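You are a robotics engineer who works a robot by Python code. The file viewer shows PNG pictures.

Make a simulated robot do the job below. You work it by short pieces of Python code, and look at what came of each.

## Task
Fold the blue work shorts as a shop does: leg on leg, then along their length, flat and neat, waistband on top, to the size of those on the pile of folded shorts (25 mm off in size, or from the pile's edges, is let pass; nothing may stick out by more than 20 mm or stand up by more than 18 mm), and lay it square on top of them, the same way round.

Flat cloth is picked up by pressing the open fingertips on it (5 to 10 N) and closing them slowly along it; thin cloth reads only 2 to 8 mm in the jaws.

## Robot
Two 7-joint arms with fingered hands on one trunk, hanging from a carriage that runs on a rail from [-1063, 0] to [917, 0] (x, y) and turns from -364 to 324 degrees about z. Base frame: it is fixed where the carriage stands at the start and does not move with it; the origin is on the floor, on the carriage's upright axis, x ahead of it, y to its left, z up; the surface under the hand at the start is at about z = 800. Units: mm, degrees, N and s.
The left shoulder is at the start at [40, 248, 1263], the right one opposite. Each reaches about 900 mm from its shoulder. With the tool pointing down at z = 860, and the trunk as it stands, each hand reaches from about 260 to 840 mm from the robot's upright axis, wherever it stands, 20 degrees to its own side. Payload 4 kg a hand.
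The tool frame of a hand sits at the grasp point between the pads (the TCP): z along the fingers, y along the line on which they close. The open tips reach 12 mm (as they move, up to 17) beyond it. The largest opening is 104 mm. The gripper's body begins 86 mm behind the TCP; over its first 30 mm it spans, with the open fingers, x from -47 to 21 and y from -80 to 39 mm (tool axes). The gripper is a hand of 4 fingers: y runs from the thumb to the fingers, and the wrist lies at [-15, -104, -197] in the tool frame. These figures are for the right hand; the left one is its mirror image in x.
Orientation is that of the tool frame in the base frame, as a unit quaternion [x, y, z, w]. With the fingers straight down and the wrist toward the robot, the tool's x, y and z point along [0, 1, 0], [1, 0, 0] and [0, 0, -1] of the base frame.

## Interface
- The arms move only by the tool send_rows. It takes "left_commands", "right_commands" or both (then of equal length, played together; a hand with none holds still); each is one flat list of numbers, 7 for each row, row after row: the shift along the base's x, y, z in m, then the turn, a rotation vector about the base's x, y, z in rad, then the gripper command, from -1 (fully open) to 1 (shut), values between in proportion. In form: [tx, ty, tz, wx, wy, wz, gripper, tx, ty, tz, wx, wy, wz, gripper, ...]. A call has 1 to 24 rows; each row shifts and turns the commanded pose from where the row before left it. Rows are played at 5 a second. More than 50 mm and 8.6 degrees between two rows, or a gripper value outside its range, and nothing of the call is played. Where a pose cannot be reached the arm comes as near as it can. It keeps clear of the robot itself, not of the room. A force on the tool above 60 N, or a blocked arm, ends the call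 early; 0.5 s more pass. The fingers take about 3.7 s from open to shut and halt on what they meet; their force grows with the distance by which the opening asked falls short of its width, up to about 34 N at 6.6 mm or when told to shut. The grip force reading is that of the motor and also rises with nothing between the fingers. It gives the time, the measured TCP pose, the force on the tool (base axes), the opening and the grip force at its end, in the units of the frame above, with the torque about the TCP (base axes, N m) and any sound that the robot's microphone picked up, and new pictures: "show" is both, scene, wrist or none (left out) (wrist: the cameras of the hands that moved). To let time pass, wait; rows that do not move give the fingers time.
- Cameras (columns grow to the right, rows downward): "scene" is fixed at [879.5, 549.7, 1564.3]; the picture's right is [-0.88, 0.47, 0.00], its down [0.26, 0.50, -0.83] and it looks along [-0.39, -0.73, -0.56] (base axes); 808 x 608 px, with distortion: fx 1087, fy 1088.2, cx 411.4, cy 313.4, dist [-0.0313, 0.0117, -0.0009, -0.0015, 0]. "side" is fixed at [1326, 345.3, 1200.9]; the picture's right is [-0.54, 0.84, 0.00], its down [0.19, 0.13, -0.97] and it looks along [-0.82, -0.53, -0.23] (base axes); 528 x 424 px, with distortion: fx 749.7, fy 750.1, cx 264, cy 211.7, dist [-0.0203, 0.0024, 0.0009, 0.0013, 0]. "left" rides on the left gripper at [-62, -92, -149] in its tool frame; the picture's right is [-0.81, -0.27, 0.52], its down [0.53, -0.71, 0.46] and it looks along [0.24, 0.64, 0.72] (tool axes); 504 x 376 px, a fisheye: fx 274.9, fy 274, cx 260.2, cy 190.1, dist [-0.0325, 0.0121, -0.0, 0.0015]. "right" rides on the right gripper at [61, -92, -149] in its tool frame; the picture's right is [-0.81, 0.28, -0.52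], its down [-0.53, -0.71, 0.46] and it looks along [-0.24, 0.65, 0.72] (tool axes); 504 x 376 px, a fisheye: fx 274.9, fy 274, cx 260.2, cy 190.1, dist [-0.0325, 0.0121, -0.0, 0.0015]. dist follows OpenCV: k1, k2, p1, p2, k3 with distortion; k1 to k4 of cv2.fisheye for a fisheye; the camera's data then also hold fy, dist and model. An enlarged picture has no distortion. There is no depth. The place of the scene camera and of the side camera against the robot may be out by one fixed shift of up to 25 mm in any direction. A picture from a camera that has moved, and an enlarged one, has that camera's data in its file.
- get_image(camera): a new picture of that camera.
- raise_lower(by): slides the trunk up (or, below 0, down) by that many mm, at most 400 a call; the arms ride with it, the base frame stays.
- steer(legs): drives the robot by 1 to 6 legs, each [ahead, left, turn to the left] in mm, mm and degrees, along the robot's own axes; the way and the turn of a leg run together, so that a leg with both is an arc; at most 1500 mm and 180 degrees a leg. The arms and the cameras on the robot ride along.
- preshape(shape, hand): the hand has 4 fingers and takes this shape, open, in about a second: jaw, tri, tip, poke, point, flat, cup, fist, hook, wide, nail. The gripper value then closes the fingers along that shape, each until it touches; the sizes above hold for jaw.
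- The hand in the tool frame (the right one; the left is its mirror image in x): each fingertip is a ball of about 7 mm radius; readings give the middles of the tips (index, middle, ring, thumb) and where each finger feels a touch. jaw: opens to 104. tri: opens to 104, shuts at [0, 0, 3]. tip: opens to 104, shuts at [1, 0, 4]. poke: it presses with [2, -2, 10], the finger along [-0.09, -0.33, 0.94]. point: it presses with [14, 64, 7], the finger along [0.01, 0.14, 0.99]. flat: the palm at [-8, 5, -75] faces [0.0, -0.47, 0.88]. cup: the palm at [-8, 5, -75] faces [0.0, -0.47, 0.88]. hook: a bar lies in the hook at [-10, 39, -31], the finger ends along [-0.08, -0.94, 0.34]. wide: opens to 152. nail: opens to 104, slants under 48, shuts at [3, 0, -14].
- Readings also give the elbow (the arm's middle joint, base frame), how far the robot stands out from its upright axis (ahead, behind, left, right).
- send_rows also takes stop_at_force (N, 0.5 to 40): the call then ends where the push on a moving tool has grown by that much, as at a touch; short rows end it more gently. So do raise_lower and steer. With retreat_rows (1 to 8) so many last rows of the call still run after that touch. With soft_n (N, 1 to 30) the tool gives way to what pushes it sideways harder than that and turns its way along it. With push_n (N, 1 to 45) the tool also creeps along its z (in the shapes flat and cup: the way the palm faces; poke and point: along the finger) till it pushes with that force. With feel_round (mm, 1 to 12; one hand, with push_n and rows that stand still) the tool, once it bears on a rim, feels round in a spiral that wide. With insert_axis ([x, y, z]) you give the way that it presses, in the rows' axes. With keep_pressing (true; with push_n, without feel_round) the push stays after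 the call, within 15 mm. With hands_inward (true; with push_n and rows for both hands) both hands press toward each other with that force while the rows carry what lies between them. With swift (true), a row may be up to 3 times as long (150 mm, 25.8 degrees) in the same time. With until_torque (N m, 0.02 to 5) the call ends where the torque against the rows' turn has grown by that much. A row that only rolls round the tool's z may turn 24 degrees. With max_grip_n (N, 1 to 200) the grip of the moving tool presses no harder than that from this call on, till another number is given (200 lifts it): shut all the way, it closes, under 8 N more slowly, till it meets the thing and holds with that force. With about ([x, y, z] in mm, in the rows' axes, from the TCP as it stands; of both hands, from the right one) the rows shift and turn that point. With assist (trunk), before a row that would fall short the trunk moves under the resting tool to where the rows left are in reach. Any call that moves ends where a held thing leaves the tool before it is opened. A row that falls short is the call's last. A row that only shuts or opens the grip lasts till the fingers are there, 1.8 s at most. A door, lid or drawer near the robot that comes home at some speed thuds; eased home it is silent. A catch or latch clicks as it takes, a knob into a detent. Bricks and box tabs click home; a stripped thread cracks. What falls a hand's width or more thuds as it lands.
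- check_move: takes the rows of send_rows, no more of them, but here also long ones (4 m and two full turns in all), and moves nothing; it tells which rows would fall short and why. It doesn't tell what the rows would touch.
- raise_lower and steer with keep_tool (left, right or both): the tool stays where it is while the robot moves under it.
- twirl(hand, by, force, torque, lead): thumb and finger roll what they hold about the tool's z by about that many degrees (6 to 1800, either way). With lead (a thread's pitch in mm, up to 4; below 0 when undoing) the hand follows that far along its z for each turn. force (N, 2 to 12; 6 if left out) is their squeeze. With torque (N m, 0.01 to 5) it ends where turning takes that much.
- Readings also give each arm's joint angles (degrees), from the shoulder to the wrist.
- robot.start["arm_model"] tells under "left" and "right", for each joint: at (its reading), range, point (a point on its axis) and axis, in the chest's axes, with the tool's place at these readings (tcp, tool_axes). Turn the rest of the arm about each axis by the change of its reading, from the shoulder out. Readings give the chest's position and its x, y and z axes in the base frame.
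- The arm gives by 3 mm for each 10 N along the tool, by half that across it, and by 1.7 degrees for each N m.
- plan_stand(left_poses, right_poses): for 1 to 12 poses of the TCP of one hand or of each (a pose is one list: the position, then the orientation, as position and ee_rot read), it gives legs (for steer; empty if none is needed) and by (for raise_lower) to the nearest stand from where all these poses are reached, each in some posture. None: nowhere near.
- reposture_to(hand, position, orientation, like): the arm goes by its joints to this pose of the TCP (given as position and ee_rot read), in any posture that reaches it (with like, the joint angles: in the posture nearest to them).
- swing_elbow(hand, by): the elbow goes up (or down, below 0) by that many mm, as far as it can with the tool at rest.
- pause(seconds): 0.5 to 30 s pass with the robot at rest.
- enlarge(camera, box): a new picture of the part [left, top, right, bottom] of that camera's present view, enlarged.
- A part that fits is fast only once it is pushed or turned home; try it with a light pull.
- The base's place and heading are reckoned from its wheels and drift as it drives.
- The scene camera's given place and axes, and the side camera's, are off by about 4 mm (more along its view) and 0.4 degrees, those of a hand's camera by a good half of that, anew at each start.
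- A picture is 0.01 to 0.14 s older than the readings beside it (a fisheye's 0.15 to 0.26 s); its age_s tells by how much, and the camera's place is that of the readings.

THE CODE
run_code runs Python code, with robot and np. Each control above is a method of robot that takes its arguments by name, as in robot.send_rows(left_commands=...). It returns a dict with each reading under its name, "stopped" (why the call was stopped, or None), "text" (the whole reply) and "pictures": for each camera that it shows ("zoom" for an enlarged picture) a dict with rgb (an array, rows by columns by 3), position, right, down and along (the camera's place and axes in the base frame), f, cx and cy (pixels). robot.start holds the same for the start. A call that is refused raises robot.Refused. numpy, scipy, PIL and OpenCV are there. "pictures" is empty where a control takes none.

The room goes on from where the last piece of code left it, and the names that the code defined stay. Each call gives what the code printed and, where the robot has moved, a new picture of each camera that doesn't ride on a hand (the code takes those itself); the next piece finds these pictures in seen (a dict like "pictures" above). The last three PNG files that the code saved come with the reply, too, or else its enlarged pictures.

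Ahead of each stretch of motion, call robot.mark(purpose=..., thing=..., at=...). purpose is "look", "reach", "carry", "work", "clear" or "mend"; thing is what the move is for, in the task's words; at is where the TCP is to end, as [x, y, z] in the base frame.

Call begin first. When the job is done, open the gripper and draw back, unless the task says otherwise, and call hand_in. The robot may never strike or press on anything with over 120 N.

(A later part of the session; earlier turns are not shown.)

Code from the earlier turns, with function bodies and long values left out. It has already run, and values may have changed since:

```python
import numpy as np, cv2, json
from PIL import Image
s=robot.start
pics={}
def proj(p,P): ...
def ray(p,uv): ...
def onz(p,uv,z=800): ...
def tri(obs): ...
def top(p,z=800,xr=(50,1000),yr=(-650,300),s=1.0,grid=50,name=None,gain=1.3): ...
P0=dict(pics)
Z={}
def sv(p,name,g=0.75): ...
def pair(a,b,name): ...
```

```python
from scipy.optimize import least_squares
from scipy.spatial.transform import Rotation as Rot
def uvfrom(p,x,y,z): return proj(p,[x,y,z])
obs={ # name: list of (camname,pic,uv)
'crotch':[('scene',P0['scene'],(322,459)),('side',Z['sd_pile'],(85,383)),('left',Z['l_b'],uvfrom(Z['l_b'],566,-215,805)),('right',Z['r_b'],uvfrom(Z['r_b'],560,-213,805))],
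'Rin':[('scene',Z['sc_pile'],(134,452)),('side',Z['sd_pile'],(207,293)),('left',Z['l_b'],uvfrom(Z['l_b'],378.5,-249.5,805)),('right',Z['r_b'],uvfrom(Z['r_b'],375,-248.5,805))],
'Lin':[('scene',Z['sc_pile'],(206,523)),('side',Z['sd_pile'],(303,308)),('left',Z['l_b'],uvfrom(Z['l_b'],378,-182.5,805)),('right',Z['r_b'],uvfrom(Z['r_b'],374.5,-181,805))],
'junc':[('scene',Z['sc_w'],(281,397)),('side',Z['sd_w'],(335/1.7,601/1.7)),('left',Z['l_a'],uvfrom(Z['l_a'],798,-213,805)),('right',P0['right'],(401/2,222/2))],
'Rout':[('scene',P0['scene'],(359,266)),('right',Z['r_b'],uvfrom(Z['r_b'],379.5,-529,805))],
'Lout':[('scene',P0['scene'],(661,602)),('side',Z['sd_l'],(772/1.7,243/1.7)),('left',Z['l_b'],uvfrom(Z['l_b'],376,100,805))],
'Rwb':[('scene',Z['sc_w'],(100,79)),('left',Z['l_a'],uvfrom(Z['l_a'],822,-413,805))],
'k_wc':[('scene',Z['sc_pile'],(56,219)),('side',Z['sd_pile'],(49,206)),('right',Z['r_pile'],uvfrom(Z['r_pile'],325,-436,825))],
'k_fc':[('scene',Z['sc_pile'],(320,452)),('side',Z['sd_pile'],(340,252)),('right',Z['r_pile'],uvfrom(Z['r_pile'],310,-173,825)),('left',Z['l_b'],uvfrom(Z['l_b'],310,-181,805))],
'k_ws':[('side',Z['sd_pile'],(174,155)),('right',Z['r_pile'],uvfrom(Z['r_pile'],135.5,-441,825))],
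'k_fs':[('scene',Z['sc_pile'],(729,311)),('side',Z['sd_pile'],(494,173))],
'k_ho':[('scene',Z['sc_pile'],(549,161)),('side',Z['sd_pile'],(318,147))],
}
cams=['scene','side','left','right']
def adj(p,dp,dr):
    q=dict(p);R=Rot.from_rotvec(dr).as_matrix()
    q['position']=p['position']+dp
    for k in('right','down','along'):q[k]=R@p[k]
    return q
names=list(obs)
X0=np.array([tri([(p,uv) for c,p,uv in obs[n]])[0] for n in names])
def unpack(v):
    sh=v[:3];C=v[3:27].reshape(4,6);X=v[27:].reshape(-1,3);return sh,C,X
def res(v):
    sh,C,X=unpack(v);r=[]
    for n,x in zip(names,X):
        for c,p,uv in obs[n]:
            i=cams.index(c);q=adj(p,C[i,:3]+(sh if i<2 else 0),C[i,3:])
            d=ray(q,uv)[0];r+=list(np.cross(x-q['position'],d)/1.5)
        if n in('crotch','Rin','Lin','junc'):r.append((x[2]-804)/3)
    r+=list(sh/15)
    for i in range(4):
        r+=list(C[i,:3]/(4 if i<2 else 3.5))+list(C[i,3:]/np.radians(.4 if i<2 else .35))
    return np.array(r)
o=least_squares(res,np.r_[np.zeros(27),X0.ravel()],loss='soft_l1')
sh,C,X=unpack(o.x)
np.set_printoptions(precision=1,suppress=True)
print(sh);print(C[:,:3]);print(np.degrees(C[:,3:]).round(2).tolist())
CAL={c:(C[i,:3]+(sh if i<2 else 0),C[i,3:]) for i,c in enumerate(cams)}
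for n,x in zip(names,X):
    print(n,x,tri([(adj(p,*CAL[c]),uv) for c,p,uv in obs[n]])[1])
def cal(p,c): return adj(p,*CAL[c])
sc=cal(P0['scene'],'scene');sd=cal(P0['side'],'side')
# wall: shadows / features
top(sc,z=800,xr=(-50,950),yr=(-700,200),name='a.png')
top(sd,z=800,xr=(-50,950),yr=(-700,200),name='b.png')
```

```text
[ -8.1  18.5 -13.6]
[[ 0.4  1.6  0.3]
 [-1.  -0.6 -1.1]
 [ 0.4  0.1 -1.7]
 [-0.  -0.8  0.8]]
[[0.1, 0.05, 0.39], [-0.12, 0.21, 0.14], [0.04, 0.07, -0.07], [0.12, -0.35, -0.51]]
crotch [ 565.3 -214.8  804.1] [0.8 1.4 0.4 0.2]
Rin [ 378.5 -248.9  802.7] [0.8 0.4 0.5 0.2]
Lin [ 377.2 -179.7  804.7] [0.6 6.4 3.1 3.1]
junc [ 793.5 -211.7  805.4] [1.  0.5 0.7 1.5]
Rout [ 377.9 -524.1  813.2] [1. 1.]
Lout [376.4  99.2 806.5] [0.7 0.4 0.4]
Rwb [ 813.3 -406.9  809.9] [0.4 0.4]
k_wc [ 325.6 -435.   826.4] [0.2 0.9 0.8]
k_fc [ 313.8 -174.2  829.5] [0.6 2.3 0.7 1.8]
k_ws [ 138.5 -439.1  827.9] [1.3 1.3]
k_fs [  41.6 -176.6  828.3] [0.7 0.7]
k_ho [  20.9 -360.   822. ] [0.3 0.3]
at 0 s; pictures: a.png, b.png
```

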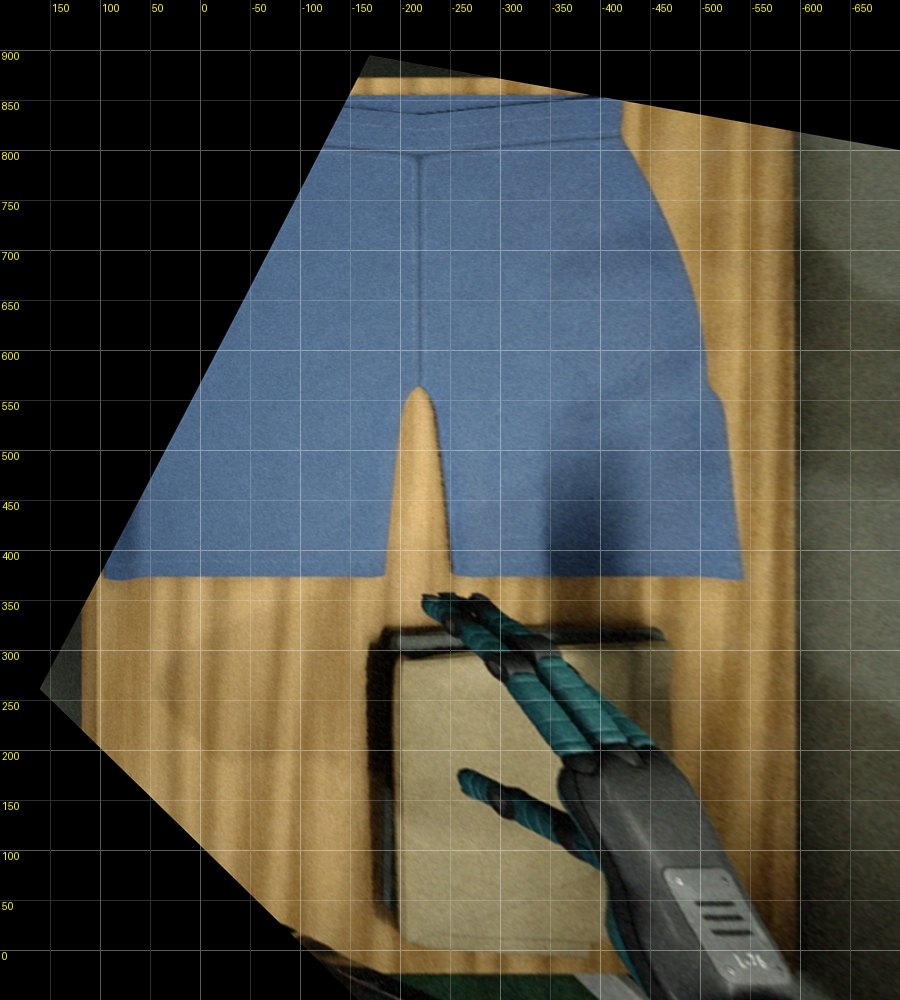

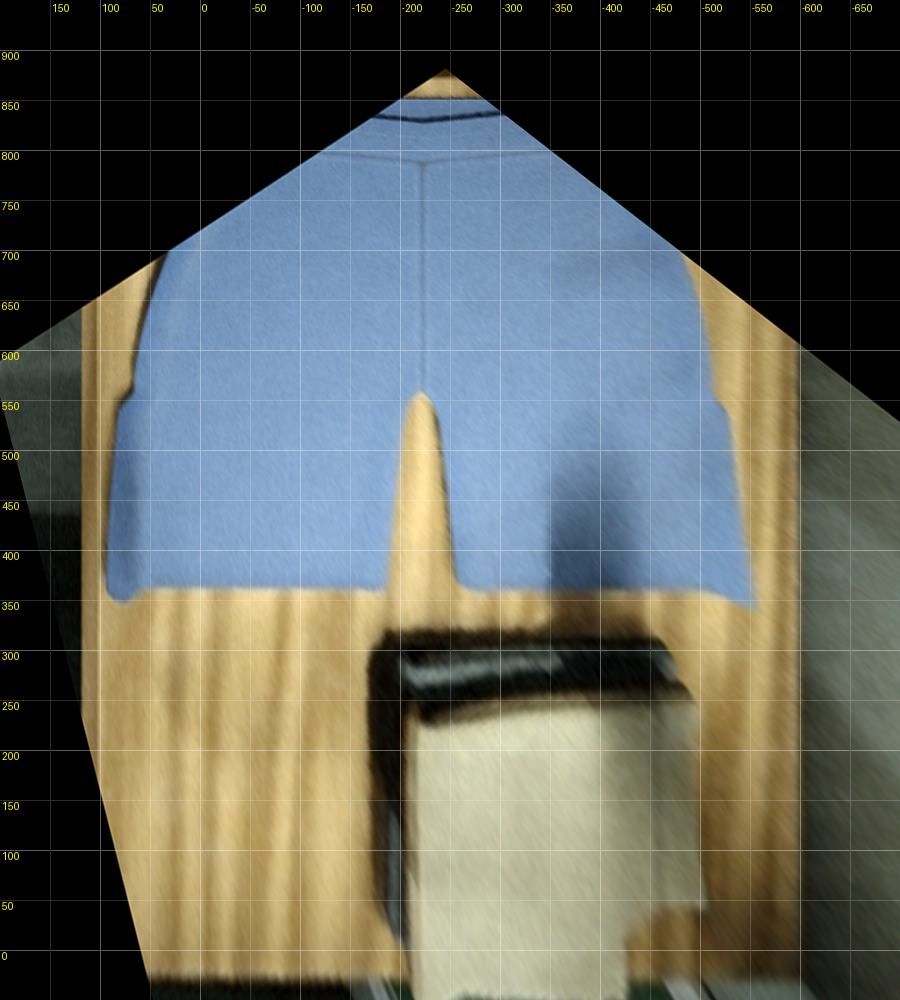

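```python
print('thumb shadow',tri([(sc,(305,163)),(sd,(88,184))]))
print('floor/wall',onz(P0['right'],[(545/2,260/2),(570/2,205/2),(600/2,170/2)],0))
print('floor/wall L',onz(P0['left'],[(700/2,143/2),(660/2,110/2)],0))
print('trunk bottom',tri([(sc,(585,68)),(sd,(340,45))]))
AM=s['arm_model']
def fk(side,q):
    m=AM[side];R=np.eye(3);t=np.zeros(3);pts=[]
    for i in range(7):
        a=np.array(m['axis'][i]);a=a/np.linalg.norm(a);p=np.array(m['point'][i])
        pts.append(R@p+t)
        Ri=Rot.from_rotvec(a*np.radians(q[i]-m['at'][i])).as_matrix()
        t=R@(p-Ri@p)+t;R=R@Ri
    T=np.array(m['tool_axes']).T
    return R@np.array(m['tcp'])+t,R@T,np.array(pts)
for side in('left','right'):
    p,R,pts=fk(side,AM[side]['at']);print(side,p,pts,np.linalg.norm(pts[3]-pts[1]),np.linalg.norm(pts[5]-pts[3]))
    print(fk(side,[0]*7)[0],fk(side,[0]*7)[1],fk(side,[0]*7)[2])
sv(robot.enlarge(camera='side',box=[200,0,528,170])['pictures']['zoom'],'a.png',0.55)
sv(robot.enlarge(camera='scene',box=[480,0,808,240])['pictures']['zoom'],'b.png',0.55)
```

```text
thumb shadow (array([ 416.5, -590.1,  938.2]), array([1.5, 1.5]))
floor/wall [[1965.6 -590.8    0. ]
 [2413.1 -590.3    0. ]
 [2897.5 -657.1    0. ]]
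floor/wall L [[1902.2 -584.1    0. ]
 [2223.  -593.3    0. ]]
trunk bottom (array([ 304.1, -171.1, 1181.6]), array([10.4, 10.4]))
left [ 459.7    4.  -213.9] [[  40.   176.5    0. ]
 [  40.   248.3    0. ]
 [  79.   234.4  -88.1]
 [ 191.7  184.1 -281.2]
 [ 258.7  122.2 -208.6]
 [ 355.5   18.   -16.5]
 [ 388.5   18.2  -60.4]] 325.89564280609824 352.8253675687166
[   4.7  233.4 -896.3] [[ 0.   0.8 -0.6]
 [ 1.   0.   0. ]
 [ 0.  -0.6 -0.8]] [[  40.   176.5    0. ]
 [  40.   248.3    0. ]
 [  40.   248.2  -97.3]
 [  70.7  248.3 -324.4]
 [  40.   248.3 -436.9]
 [  39.9  248.4 -675.9]
 [  40.   248.3 -730.8]]
right [ 397.5 -332.8 -180.2] [[  40.  -176.5    0. ]
 [  40.  -248.3    0. ]
 [  36.7 -326.7  -57.5]
 [  58.7 -515.6 -185.5]
 [ 149.7 -475.5 -124.6]
 [ 294.1 -348.7   17.5]
 [ 327.  -348.4  -26.5]] 325.8975759345258 352.8140728485756
[   4.7 -233.3 -896.3] [[ 0.   0.8 -0.6]
 [ 1.  -0.   0. ]
 [-0.  -0.6 -0.8]] [[  40.  -176.5    0. ]
 [  40.  -248.3    0. ]
 [  39.9 -248.3  -97.3]
 [  70.7 -248.3 -324.4]
 [  39.9 -248.3 -436.9]
 [  39.9 -248.3 -675.9]
 [  40.  -248.3 -730.9]]
at 0 s; pictures: a.png, b.png
```

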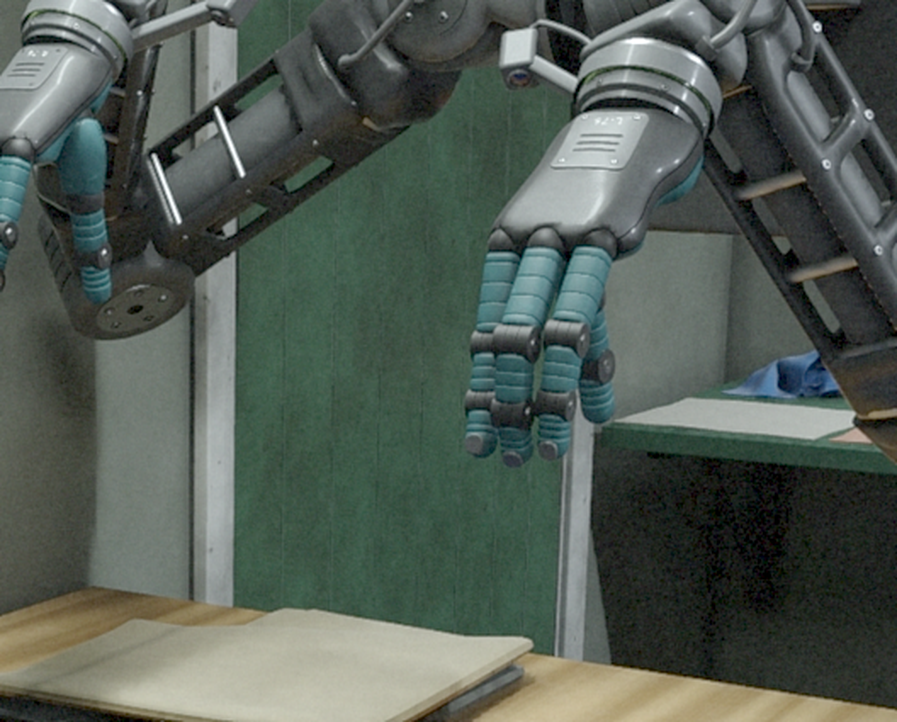

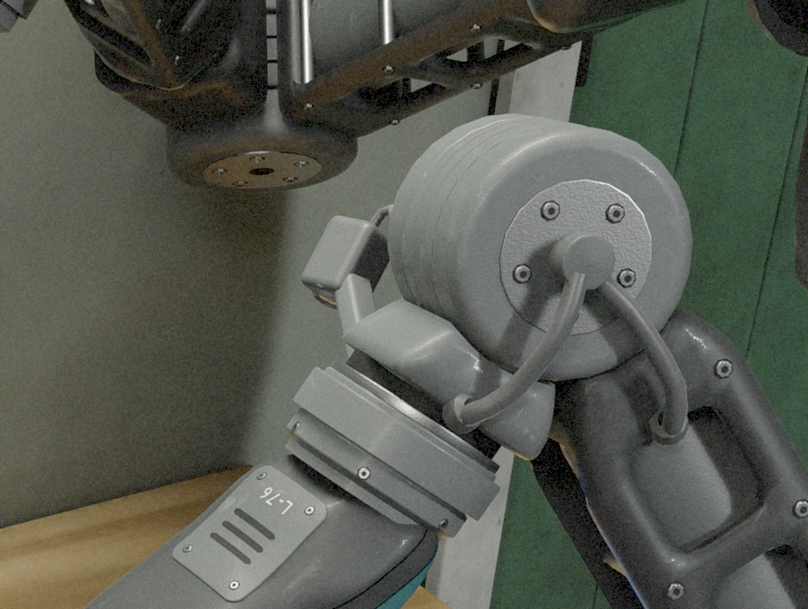

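```python
def Rz(a): return Rot.from_euler('z',a,degrees=True).as_matrix()
def Rx(a): return Rot.from_euler('x',a,degrees=True).as_matrix()
def Ry(a): return Rot.from_euler('y',a,degrees=True).as_matrix()
R0=np.array([[0,1,0],[1,0,0],[0,0,-1.]]).T
def ori(yaw,tilt=0,roll=0): # tilt>0: fingers point forward (away from wrist side)
    return Rz(yaw)@Ry(-tilt)@Rx(roll)@R0
def ik(side,P,R,stand,q0,w=0.02):
    cx,hd,zs=stand;B=Rz(hd);p=B.T@(np.array(P,float)-[cx,0,zs]);Rr=B.T@R
    rg=np.array(AM[side]['range'],float);lo=rg[:,0]+3;hi=rg[:,1]-3
    q0=np.clip(q0,lo+.1,hi-.1)
    def f(q):
        a,b,_=fk(side,q)
        return np.r_[a-p,Rot.from_matrix(b@Rr.T).as_rotvec()*200,(q-q0)*w]
    o=least_squares(f,q0,bounds=(lo,hi));e=f(o.x)
    pts=fk(side,o.x)[2]@B.T+[cx,0,zs]
    return o.x,np.linalg.norm(e[:3]),np.degrees(np.linalg.norm(e[3:6])/200),pts
for zs in(1500,1545):
  st=(612,-90,zs);print(st)
  for side,x,r in(('right',408,250),('left',818,135)):
    q=np.array([-30,15,0,60,0,0,0.])
    for a in(0,30,60,90,120,150,180):
        P=[x,-213+r*np.cos(np.radians(a)),812+(r+10)*np.sin(np.radians(a))]
        if a==180:P[1]-=25
        q,e,er,pts=ik(side,P,ori(-90,0 if a<150 else -10),st,q)
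        print(side,a,np.round(P),q.round(),round(e,1),round(er,1),pts[3].round())
def quat(R): return Rot.from_matrix(R).as_quat().round(4).tolist()
print(robot.plan_stand(left_poses=[[818,-60,812]+quat(ori(-90)),[818,-213,960]+quat(ori(-90)),[818,-380,815]+quat(ori(-90))],right_poses=[[408,55,812]+quat(ori(-90)),[408,-213,1070]+quat(ori(-90)),[408,-490,815]+quat(ori(-90))])['text'])
```

```text
(612, -90, 1500)
right 0 [408.  37. 812.] [-63.  17. -22.  89.  67.  26. -51.] 0.0 0.0 [ 279.  226. 1332.]
right 30 [408.   4. 942.] [-63.  48. -43. 120. 106.  53. -74.] 0.0 0.0 [ 135.  156. 1375.]
right 60 [ 408.  -88. 1037.] [-63.  58. -38. 141. 121.  60. -89.] 7.5 1.6 [  99.  117. 1393.]
right 90 [ 408. -213. 1072.] [ -40.   53.  -35.  141.  148.   62. -107.] 38.1 4.0 [ 115.   75. 1324.]
right 120 [ 408. -338. 1037.] [ -35.   -1.  -11.  132.  161.   60. -169.] 7.7 6.1 [ 377.  122. 1217.]
right 150 [ 408. -430.  942.] [ -12.   -6.   -6.  102.  161.   63. -169.] 9.0 8.7 [ 400.   -4. 1178.]
right 180 [ 408. -488.  812.] [   6.   -7.    2.   62.  161.   40. -169.] 5.9 6.1 [ 404. -104. 1183.]
left 0 [818. -78. 812.] [-58.  -4.  -0.  97.  -2.  -1.  -2.] 0.0 0.0 [ 835.  220. 1304.]
left 30 [818. -96. 884.] [-63.  19. -16. 114. -56. -23.  69.] 0.1 0.0 [ 957.  223. 1333.]
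left 60 [ 818. -146.  938.] [-60.  28. -19. 125. -40. -35.  60.] 0.0 0.0 [1002.  199. 1330.]
left 90 [ 818. -213.  957.] [-49.  32. -20. 128. -27. -44.  53.] 0.0 0.0 [1021.  155. 1294.]
left 120 [ 818. -280.  938.] [-36.  31. -23. 120. -18. -47.  48.] 0.0 0.0 [1015.  103. 1251.]
left 150 [ 818. -330.  884.] [-19.  27. -26. 105.  -2. -53.  38.] 0.0 0.0 [ 998.   28. 1213.]
left 180 [ 818. -373.  812.] [ -8.  21. -29.  84.  -2. -43.  36.] 0.0 0.0 [ 964.  -22. 1191.]
(612, -90, 1545)
right 0 [408.  37. 812.] [-59.  -3.  -1.  77.   1.  19.  -4.] 0.0 0.0 [ 383.  222. 1352.]
right 30 [408.   4. 942.] [-63.  39. -37. 111. 101.  44. -73.] 0.0 0.0 [ 172.  183. 1404.]
right 60 [ 408.  -88. 1037.] [-63.  51. -34. 135. 124.  53. -93.] 0.0 0.0 [ 123.  143. 1423.]
right 90 [ 408. -213. 1072.] [ -43.   53.  -31.  141.  154.   60. -111.] 0.0 0.0 [ 116.   83. 1373.]
right 120 [ 408. -338. 1037.] [ -28.   31.  -25.  125.  161.   57. -132.] 6.2 5.2 [ 209.   68. 1279.]
right 150 [ 408. -430.  942.] [ -11.   -7.   -4.   93.  161.   56. -169.] 8.0 8.0 [ 403.  -11. 1223.]
right 180 [ 408. -488.  812.] [  12.   -7.    4.   45.  161.   30. -169.] 4.7 4.3 [ 399. -139. 1237.]
left 0 [818. -78. 812.] [-52.  -4.   0.  85.  -1.   4.  -3.] 0.0 0.0 [ 836.  194. 1320.]
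left 30 [818. -96. 884.] [-61.  -5.  -1. 104.  -2.  -6.  -3.] 0.0 0.0 [ 834.  226. 1359.]
left 60 [ 818. -146.  938.] [-61.  -5.  -1. 116.  -2. -18.  -3.] 0.0 0.0 [ 829.  228. 1363.]
left 90 [ 818. -213.  957.] [-53.  -6.  -1. 119.  -3. -29.  -4.] 0.0 0.0 [ 825.  199. 1327.]
left 120 [ 818. -280.  938.] [-40.  -6.  -0. 111.  -3. -34.  -4.] 0.0 0.0 [ 824.  146. 1280.]
left 150 [ 818. -330.  884.] [-24.  -6.   1.  95.  -4. -44.  -3.] 0.0 0.0 [ 825.   62. 1238.]
left 180 [ 818. -373.  812.] [-10.  -5.   3.  72.  -5. -34.  -1.] 0.0 0.0 [ 831.  -12. 1222.]
legs: [[300.3, -0.1, 0.0], [0.0, 0.0, -60.0]]
by: 100.0
at 0 s; pictures: scene, side
```

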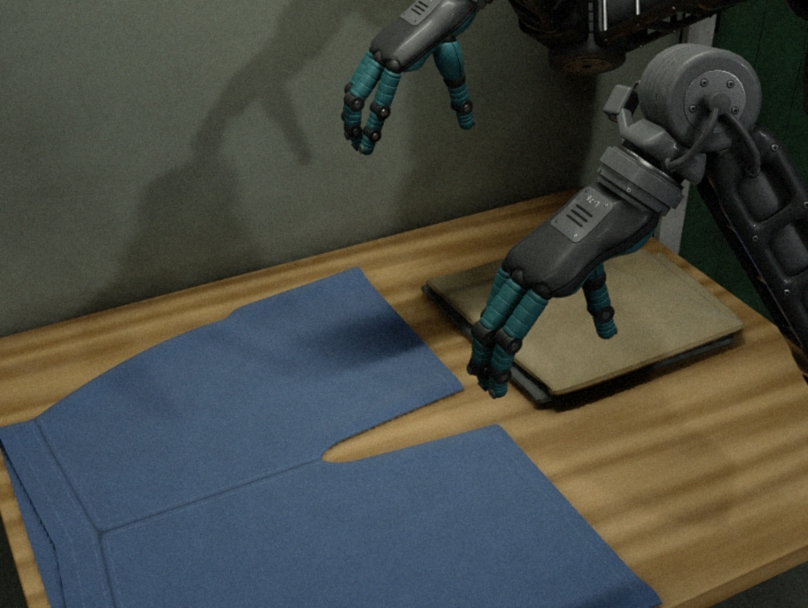

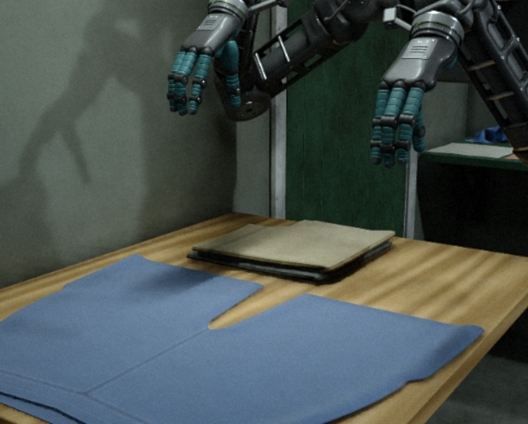

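```python
def axes0(side):
    m=AM[side];R=np.eye(3);ax=[]
    for i in range(7):
        a=np.array(m['axis'][i]);a=a/np.linalg.norm(a);ax.append(R@a)
        R=R@Rot.from_rotvec(a*np.radians(-m['at'][i])).as_matrix()
    return np.array(ax)
for sd_ in('left','right'):print(axes0(sd_).round(2).tolist())
G={}
for sd_ in('left','right'):
    p,R,pts=fk(sd_,[0]*7);G[sd_]=dict(ax=np.round(axes0(sd_)),S=pts[1],E=pts[3],W=pts[5],T=R,wt=R.T@(pts[5]-p),rg=np.array(AM[sd_]['range'],float))
PSI=np.radians(np.arange(-180,180,4.))
q4s=np.arange(12,145,0.25)
def aik(side,P,R,stand):
    g=G[side];cx,hd,zs=stand;B=Rz(hd);p=B.T@(np.array(P,float)-[cx,0,zs]);Rr=B.T@R
    W=p+Rr@g['wt']-g['S'];d=np.linalg.norm(W)
    if 'tab' not in g:
        v=(g['E']-g['S'])+Rot.from_rotvec(np.radians(q4s)[:,None]*g['ax'][3]).apply(g['W']-g['E']);g['tab']=(v,np.linalg.norm(v,axis=1))
    v,ds=g['tab']
    if d>ds[0] or d<ds[-1]:return None
    i=np.argmin(abs(ds-d));q4=q4s[i];u=W/d;v=v[i]/ds[i]
    c=np.cross(v,u);Ra=Rot.from_rotvec(c/max(np.linalg.norm(c),1e-9)*np.arccos(np.clip(v@u,-1,1)))
    Rs=Rot.from_rotvec(PSI[:,None]*u)*Ra
    e=Rs.as_euler('YXZ',degrees=True);sg=np.array([g['ax'][0][1],g['ax'][1][0],g['ax'][2][2]])
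    Rw=(Rs*Rot.from_rotvec(np.radians(q4)*g['ax'][3])).inv()*Rot.from_matrix(Rr@g['T'].T)
    w=Rw.as_euler('ZYZ',degrees=True);sw=np.array([g['ax'][4][2],g['ax'][5][1],g['ax'][6][2]])
    w2=np.c_[(w[:,0]+360)%360-180,-w[:,1],(w[:,2]+360)%360-180]
    El=Rs.apply(g['E']-g['S'])+g['S'];El=El@B.T+[cx,0,zs]
    Q=[np.c_[e*sg,np.full(len(e),q4),ww*sw] for ww in(w,w2)]
    Q=np.vstack(Q);El=np.vstack([El,El])
    mg=np.minimum(Q-g['rg'][:,0],g['rg'][:,1]-Q).min(1)
    return Q,mg,El
def best(side,P,R,stand):
    r=aik(side,P,R,stand)
    if r is None:return -99,None,None
    Q,mg,El=r;m=mg-200*(El[:,1]<-480)-200*(abs(Q[:,4])>125)-200*(Q[:,1]<-8)
    i=np.argmax(m);return m[i],Q[i],El[i]
m,q,e=best('right',[408,55,812],ori(-90),(612,-90,1545));print(m,q,fk('right',q)[0])
def f1path(side):
    x,r,yE=(408,268,-490) if side=='right' else (818,153,-372)
    out=[]
    for a in(0,20,45,70,90,110,135,180):
        c=np.cos(np.radians(a));y=-213+(r*c if c>0 else (-213-yE)*c)
        out.append(([x,y,812+r*np.sin(np.radians(a))],ori(-90)))
    return out
import warnings;warnings.filterwarnings('ignore')
R_=[]
for cx in(450,520,590,660,730):
  for hd in(-60,-75,-90,-105,-120):
    for zs in(1450,1490,1530,1560):
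        ms=[min(best(sd_,P,R,(cx,hd,zs))[0] for P,R in f1path(sd_)) for sd_ in('right','left')]
        R_.append((round(min(ms),1),cx,hd,zs,np.round(ms,1).tolist()))
R_.sort(reverse=True)
for r in R_[:14]:print(r)
```

```text
[[0.0, -1.0, 0.0], [1.0, 0.0, -0.0], [0.0, -0.0, 1.0], [-0.0, -1.0, -0.0], [-0.0, -0.0, 1.0], [-0.0, -1.0, -0.0], [-0.0, -0.0, 1.0]]
[[0.0, -1.0, 0.0], [-1.0, 0.0, 0.0], [-0.0, -0.0, -1.0], [-0.0, -1.0, 0.0], [0.0, -0.0, -1.0], [-0.0, -1.0, 0.0], [0.0, -0.0, -1.0]]
47.738766642081316 [-17.5  36.4 -94.6  75.5 114.5  67.3 -43. ] [ -55.1 -204.1 -732.9]
(np.float64(14.5), 450, -90, 1560, [14.5, 31.2])
(np.float64(11.8), 450, -75, 1560, [11.8, 33.5])
(np.float64(10.5), 450, -90, 1530, [10.5, 25.2])
(np.float64(9.5), 450, -60, 1560, [9.5, 23.5])
(np.float64(8.8), 520, -90, 1560, [8.8, 27.5])
(np.float64(7.0), 450, -75, 1530, [7.0, 27.2])
(np.float64(6.8), 730, -90, 1560, [6.8, 32.0])
(np.float64(6.2), 730, -75, 1560, [6.2, 28.5])
(np.float64(6.0), 520, -75, 1560, [6.0, 30.0])
(np.float64(5.8), 520, -105, 1530, [5.8, 21.0])
(np.float64(5.2), 660, -60, 1560, [5.2, 22.1])
(np.float64(5.0), 590, -90, 1560, [5.0, 26.5])
(np.float64(5.0), 520, -60, 1560, [5.0, 32.4])
(np.float64(4.8), 730, -60, 1530, [4.8, 20.3])
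at 0 s; pictures: none, as the robot has not moved
```

```python
d=ray(P0['right'],(975/2,170/2))[0];print('wall switch',P0['right']['position']+d*(-590-P0['right']['position'][1])/d[1])
from scipy.spatial.transform import Slerp
ST=dict(s)
def upd(r):
    for k,v in r.items():
        if k not in('pictures',):ST[k]=v
    return r
def cur(side): return np.array(ST[side+'_position'],float),Rot.from_quat(ST[side+'_ee_rot']).as_matrix()
def gv(op): return float(np.clip(1-op/52.,-1,1))
def mkrows(side,path,start=None):
    P,R=start or cur(side);out=[]
    for p,r,g in path:
        p=np.array(p,float)
        out+=list((p-P)/1000)+list(Rot.from_matrix(r@R.T).as_rotvec())+[g];P,R=p,r
    return [float(x) for x in out]
def ease(n,k=0.6):
    t=np.arange(1,n+1)/n;return (1-k)*t+k*(3*t*t-2*t**3)
def line(a,b,n,k=0.6):
    sl=Slerp([0,1],Rot.from_matrix([a[1],b[1]]))
    return [(np.array(a[0])*(1-t)+np.array(b[0])*t,sl(min(t,1)).as_matrix(),a[2]*(1-t)+b[2]*t) for t in ease(n,k)]
def show(r,keys=('position','force','opening','finger_force','joint angles','elbow')):
    print('t',r.get('t'),'stopped',r.get('stopped'),'base',r.get('robot x, y, heading'),'chest',r.get('chest position'))
    for sd_ in('left','right'):print(' ',sd_,*[f"{k}={r.get(sd_+'_'+k)}" for k in keys])
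    known=('t:','left_','right_','trunk travel','robot x','stands out','chest')
    for l in r['text'].split('\n'):
        if not l.startswith(known) and l.strip():print('  |',l)
def go(L=None,Rr=None,**kw):
    a={}
    if L is not None:a['left_commands']=mkrows('left',L)
    if Rr is not None:a['right_commands']=mkrows('right',Rr)
    r=upd(robot.send_rows(**a,**kw));show(r);return r
def chk(L=None,Rr=None):
    a={}
    if L is not None:a['left_commands']=mkrows('left',L)
    if Rr is not None:a['right_commands']=mkrows('right',Rr)
    r=robot.check_move(**a);print(r['text']);return r
robot.mark(purpose='reach',thing='left leg of the blue work shorts (hem and waistband)',at=[408,55,812])
r=upd(robot.raise_lower(by=290,keep_tool='both'));show(r)
def torobot(P,R,g,st=(470,-90)):
    B=Rz(st[1]);return (B.T@(np.array(P,float)-[st[0],0,0]),B.T@R,g)
g0=gv(56)
L=[torobot([818,-60,900],ori(-90),g0)]+[torobot(P,R,g0) for P,R in f1path('left')]
Rr=[torobot([408,55,900],ori(-90),g0)]+[torobot(P,R,g0) for P,R in f1path('right')]
chk(L,Rr)
```

```text
wall switch [ 784.3 -590.  1283.4]
t 4.9 stopped None base [0.1, -2.7, -0.0] chest [0.1, -0.0, 1551.1]
  left position=[459.6, 4.3, 1048.9] force=[0.0, -0.1, 0.0] opening=103.7 finger_force=0.0 joint angles=[4.5, 3.6, -40.8, 96.8, -19.5, -70.4, 44.2] elbow=[88.9, 248.9, 1228.8]
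  right position=[397.6, -332.6, 1082.5] force=[-0.1, -0.2, 0.0] opening=103.7 finger_force=0.1 joint angles=[-25.8, 36.9, 0.0, 121.5, 19.9, -55.5, 22.2] elbow=[-44.9, -443.1, 1304.1]
every row is in reach
left fingertips at the last pose, as now bent (base frame): [[430.0, 342.0, 809.0], [431.0, 359.0, 808.0], [432.0, 376.0, 812.0], [313.0, 348.0, 810.0]]
right fingertips at the last pose, as now bent (base frame): [[548.0, -56.0, 809.0], [549.0, -73.0, 808.0], [549.0, -90.0, 812.0], [431.0, -62.0, 811.0]]
at 5 s; pictures: scene, side
```

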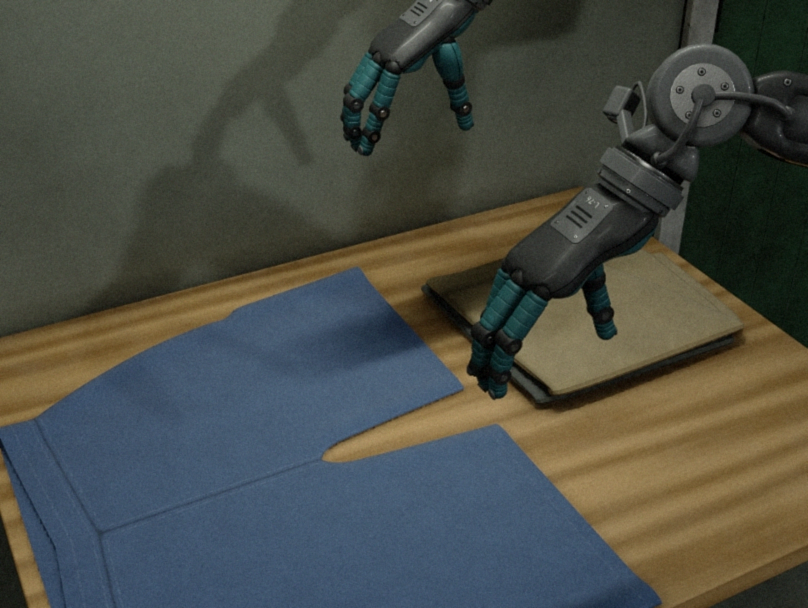

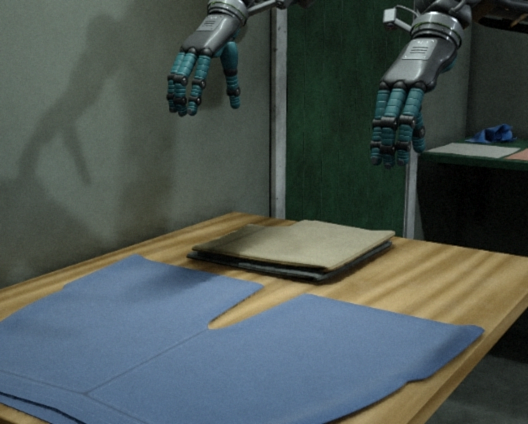

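```python
Lp=torobot([818,-60,890],ori(-90),g0);Rp=torobot([408,55,890],ori(-90),g0)
robot.mark(purpose='reach',thing='left leg of the blue work shorts (hem and waistband)',at=[408,55,890])
r=go(line((*cur('left'),-1),Lp,16),line((*cur('right'),-1),Rp,16))
if not r['stopped']:
    r=upd(robot.steer(legs=[[470,0,0],[0,0,-90]]));show(r)
    for c in('left','right'):
        pics[c]=robot.get_image(camera=c)['pictures'][c];sv(pics[c],c+'.png')
```

```text
t 8.6 stopped None base [0.1, -2.7, -0.0] chest [0.2, -0.2, 1552.4]
  left position=[60.2, 347.5, 889.9] force=[0.1, -0.2, -0.1] opening=56.0 finger_force=0.1 joint angles=[-56.4, 49.5, -27.1, 98.9, -79.2, -30.2, 126.2] elbow=[-128.9, 485.9, 1407.0]
  right position=[-55.2, -62.4, 889.9] force=[0.2, -0.2, 0.2] opening=55.9 finger_force=0.1 joint angles=[-53.9, 15.1, -47.1, 86.7, -94.2, -47.4, 110.5] elbow=[-206.2, -311.1, 1348.1]
  | left joints allow a turn about the tool's z of: [70.0, -170.0]
  | right joints allow a turn about the tool's z of: [60.0, -250.0]
t 15.1 stopped None base [479.5, -2.0, -90.8] chest [480.3, -0.5, 1552.5]
  left position=[827.0, -65.7, 890.1] force=[0.0, 0.0, 0.1] opening=56.0 finger_force=0.0 joint angles=[-56.3, 49.5, -27.2, 98.9, -79.0, -30.2, 125.9] elbow=[968.0, 122.0, 1406.9]
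  right position=[419.4, 55.5, 890.2] force=[-0.2, -0.2, -0.2] opening=56.1 finger_force=0.1 joint angles=[-54.0, 15.1, -47.0, 86.8, -94.0, -47.3, 110.3] elbow=[172.0, 209.9, 1347.7]
at 15 s; pictures: scene, side, left.png, right.png
```

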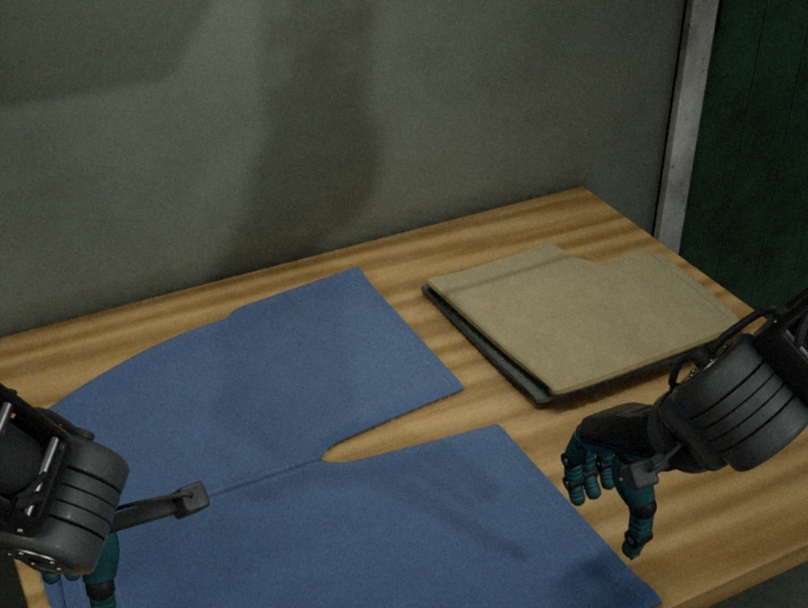

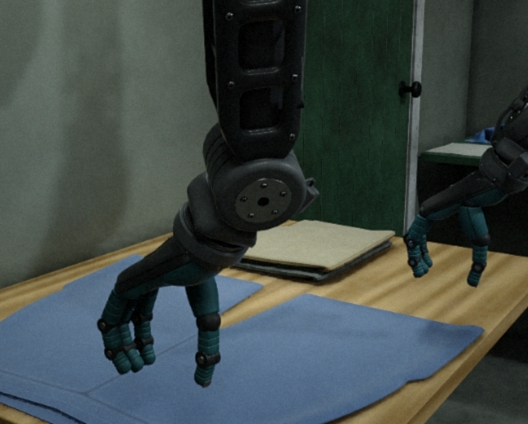

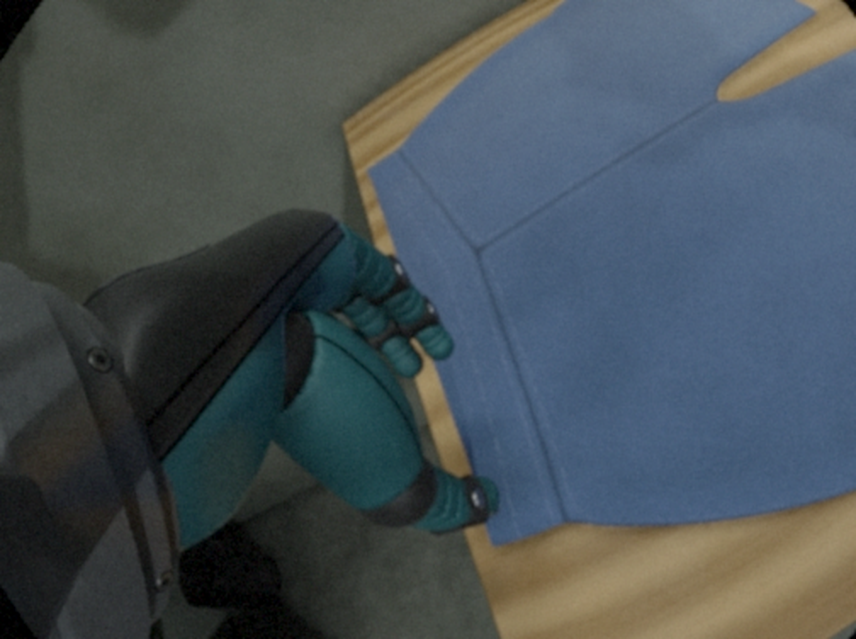

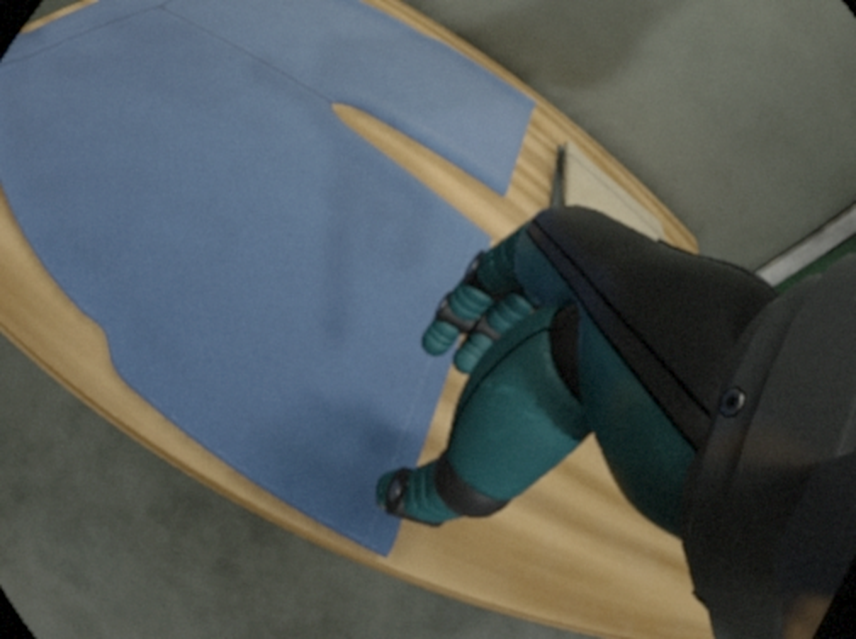

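```python
def tips(side,r=None):
    r=r or ST;P=np.array(r[side+'_position']);R=Rot.from_quat(r[side+'_ee_rot']).as_matrix()
    return P+np.array(r[side+'_fingertips'])@R.T
print(ST['left_fingertips'],ST['right_fingertips']);print(tips('left'),tips('right'))
print('thumb R seen',tri([(sc,(631,549)),(sd,(473,281))]))
top(pics['left'],z=806,xr=(500,920),yr=(-560,130),s=1.5,name='a.png',gain=1.5)
top(pics['right'],z=805,xr=(300,720),yr=(-560,130),s=1.5,name='b.png',gain=1.5)
Z['sc_pile2']=robot.enlarge(camera='scene',box=[400,200,780,440])['pictures']['zoom']
top(cal(Z['sc_pile2'],'scene'),z=828,xr=(-30,400),yr=(-520,-100),s=2,name='c.png',gain=1.7)
```

```text
[[-6.4, 35.2, 3.3], [10.9, 35.9, 3.4], [26.2, 35.5, -0.2], [-0.5, -36.7, 3.0]] [[5.9, 35.3, 3.6], [-11.3, 35.3, 4.5], [-26.9, 36.0, -0.4], [0.1, -36.4, 2.8]]
[[ 820.3 -100.8  886.8]
 [ 837.6 -101.7  886.6]
 [ 852.9 -101.4  890.1]
 [ 826.8  -29.   887.1]] [[424.8  20.1 886.5]
 [407.6  20.4 885.5]
 [392.   19.9 890.4]
 [420.   91.9 887.5]]
thumb R seen (array([415.5,  91.2, 884.6]), array([0.2, 0.2]))
at 15 s; pictures: a.png, b.png, c.png
```

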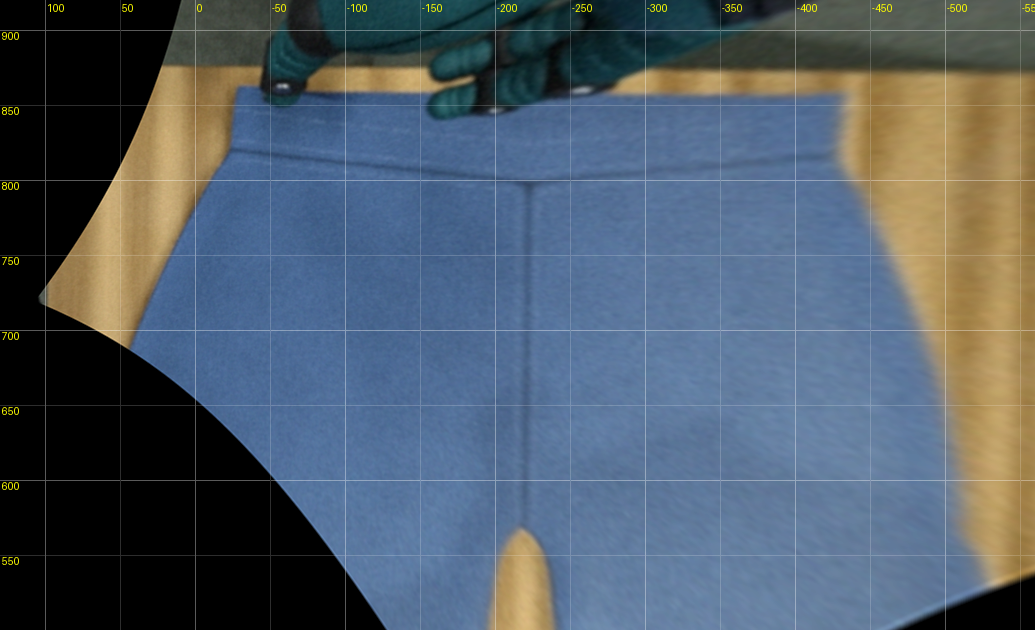

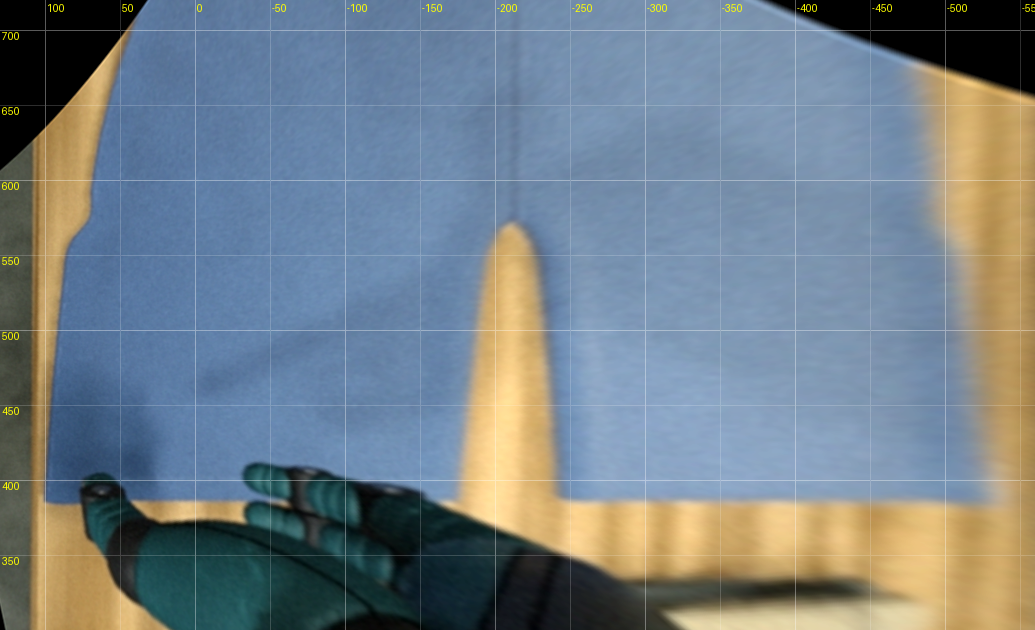

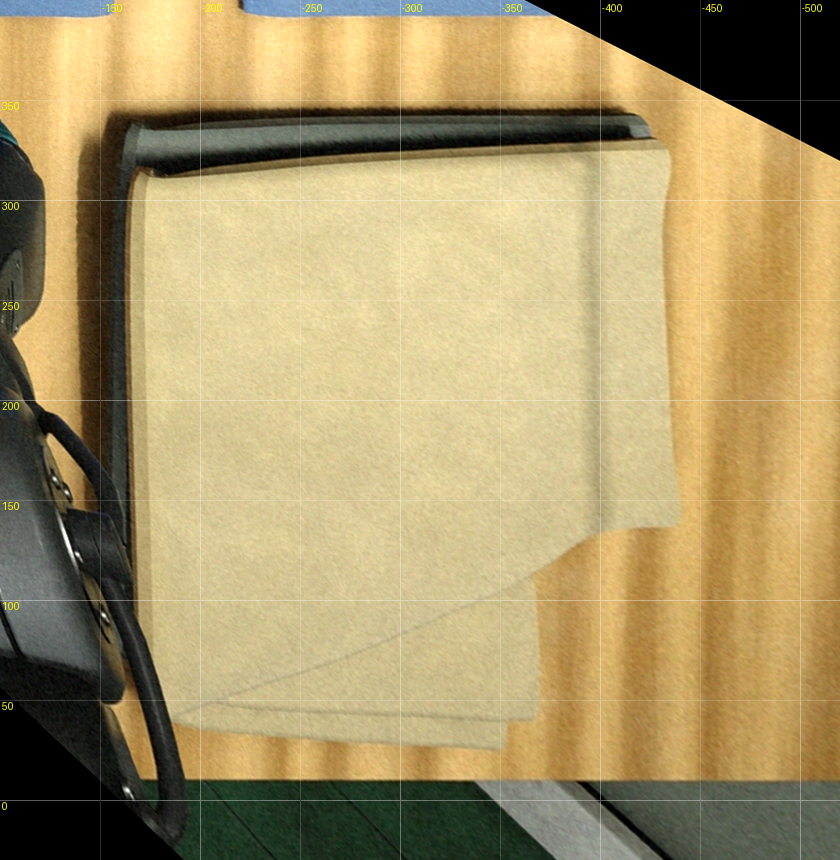

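```python
Rg=ori(-90,1.5)
robot.mark(purpose='reach',thing='left leg of the blue work shorts (hem and waistband)',at=[419,55,813])
r=go(line((*cur('left'),g0),([827,-67,826],Rg,g0),4),line((*cur('right'),g0),([419,55,826],Rg,g0),4))
still=lambda g,n:[0,0,0,0,0,0,g]*n
r=upd(robot.send_rows(left_commands=still(g0,6),right_commands=still(g0,6),push_n=7,show='wrist'));print(r['text'])
for c in('left','right'):sv(r['pictures'][c],c+'.png')
```

```text
t 16.4 stopped None base [479.5, -2.0, -90.8] chest [480.3, -0.4, 1552.0]
  left position=[827.3, -67.2, 825.8] force=[0.1, -0.1, 0.1] opening=56.0 finger_force=0.0 joint angles=[-44.8, 41.5, -33.5, 82.1, -93.1, -29.3, 138.7] elbow=[932.0, 115.1, 1353.0]
  right position=[418.6, 55.0, 825.7] force=[-0.1, 0.2, -0.4] opening=56.1 finger_force=0.1 joint angles=[-42.4, 12.0, -53.0, 68.3, -96.7, -50.3, 122.4] elbow=[190.9, 166.9, 1302.1]
  | left joints allow a turn about the tool's z of: [120.0, -180.0]
  | right joints allow a turn about the tool's z of: [50.0, -60.0]
t: 18.1
left_position: [827.1, -66.9, 815.2]
left_ee_rot: [1.0, 0.0, 0.001, 0.012]
left_force: [0.5, 0.1, 3.3]
left_mean force: [0.09, 0.2, 0.75]
left_torque: [0.06, 0.0, 0.0]
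left_opening: 56.0
left_finger_force: 0.0
left_shape: jaw
left_fingertips: [[-6.4, 35.2, 3.3], [10.9, 35.9, 3.4], [26.2, 35.5, -0.2], [-0.5, -36.7, 3.0]]
left_joint angles: [-42.7, 40.4, -34.8, 79.1, -94.9, -29.3, 140.9]
left_elbow: [927.1, 111.0, 1344.9]
right_position: [419.2, 54.6, 814.3]
right_ee_rot: [1.0, 0.002, -0.001, 0.011]
right_force: [-0.9, -0.4, 5.4]
right_mean force: [-0.35, -0.09, 1.01]
right_torque: [0.2, -0.04, 0.04]
right_opening: 55.9
right_finger_force: 0.0
right_shape: jaw
right_fingertips: [[5.9, 35.3, 3.6], [-11.3, 35.3, 4.5], [-26.9, 36.0, -0.4], [0.1, -36.4, 2.8]]
right_joint angles: [-40.7, 10.9, -53.4, 64.7, -97.2, -50.1, 124.3]
right_elbow: [196.9, 159.9, 1295.0]
left joints allow a turn about the tool's z of: [120.0, -200.0]
right joints allow a turn about the tool's z of: [50.0, -60.0]
trunk travel left (down, up): [-675.0, 88.0]
robot x, y, heading: [479.5, -2.0, -90.8]
stands out: [280.0, 240.0, 520.0, 370.0]
chest position: [480.3, -0.5, 1552.2]
chest axes: [[-0.0131, -0.9999, 0.0], [0.9999, -0.0131, 0.0001], [-0.0001, 0.0, 1.0]]
at 18 s; pictures: scene, side, left.png, right.png
```

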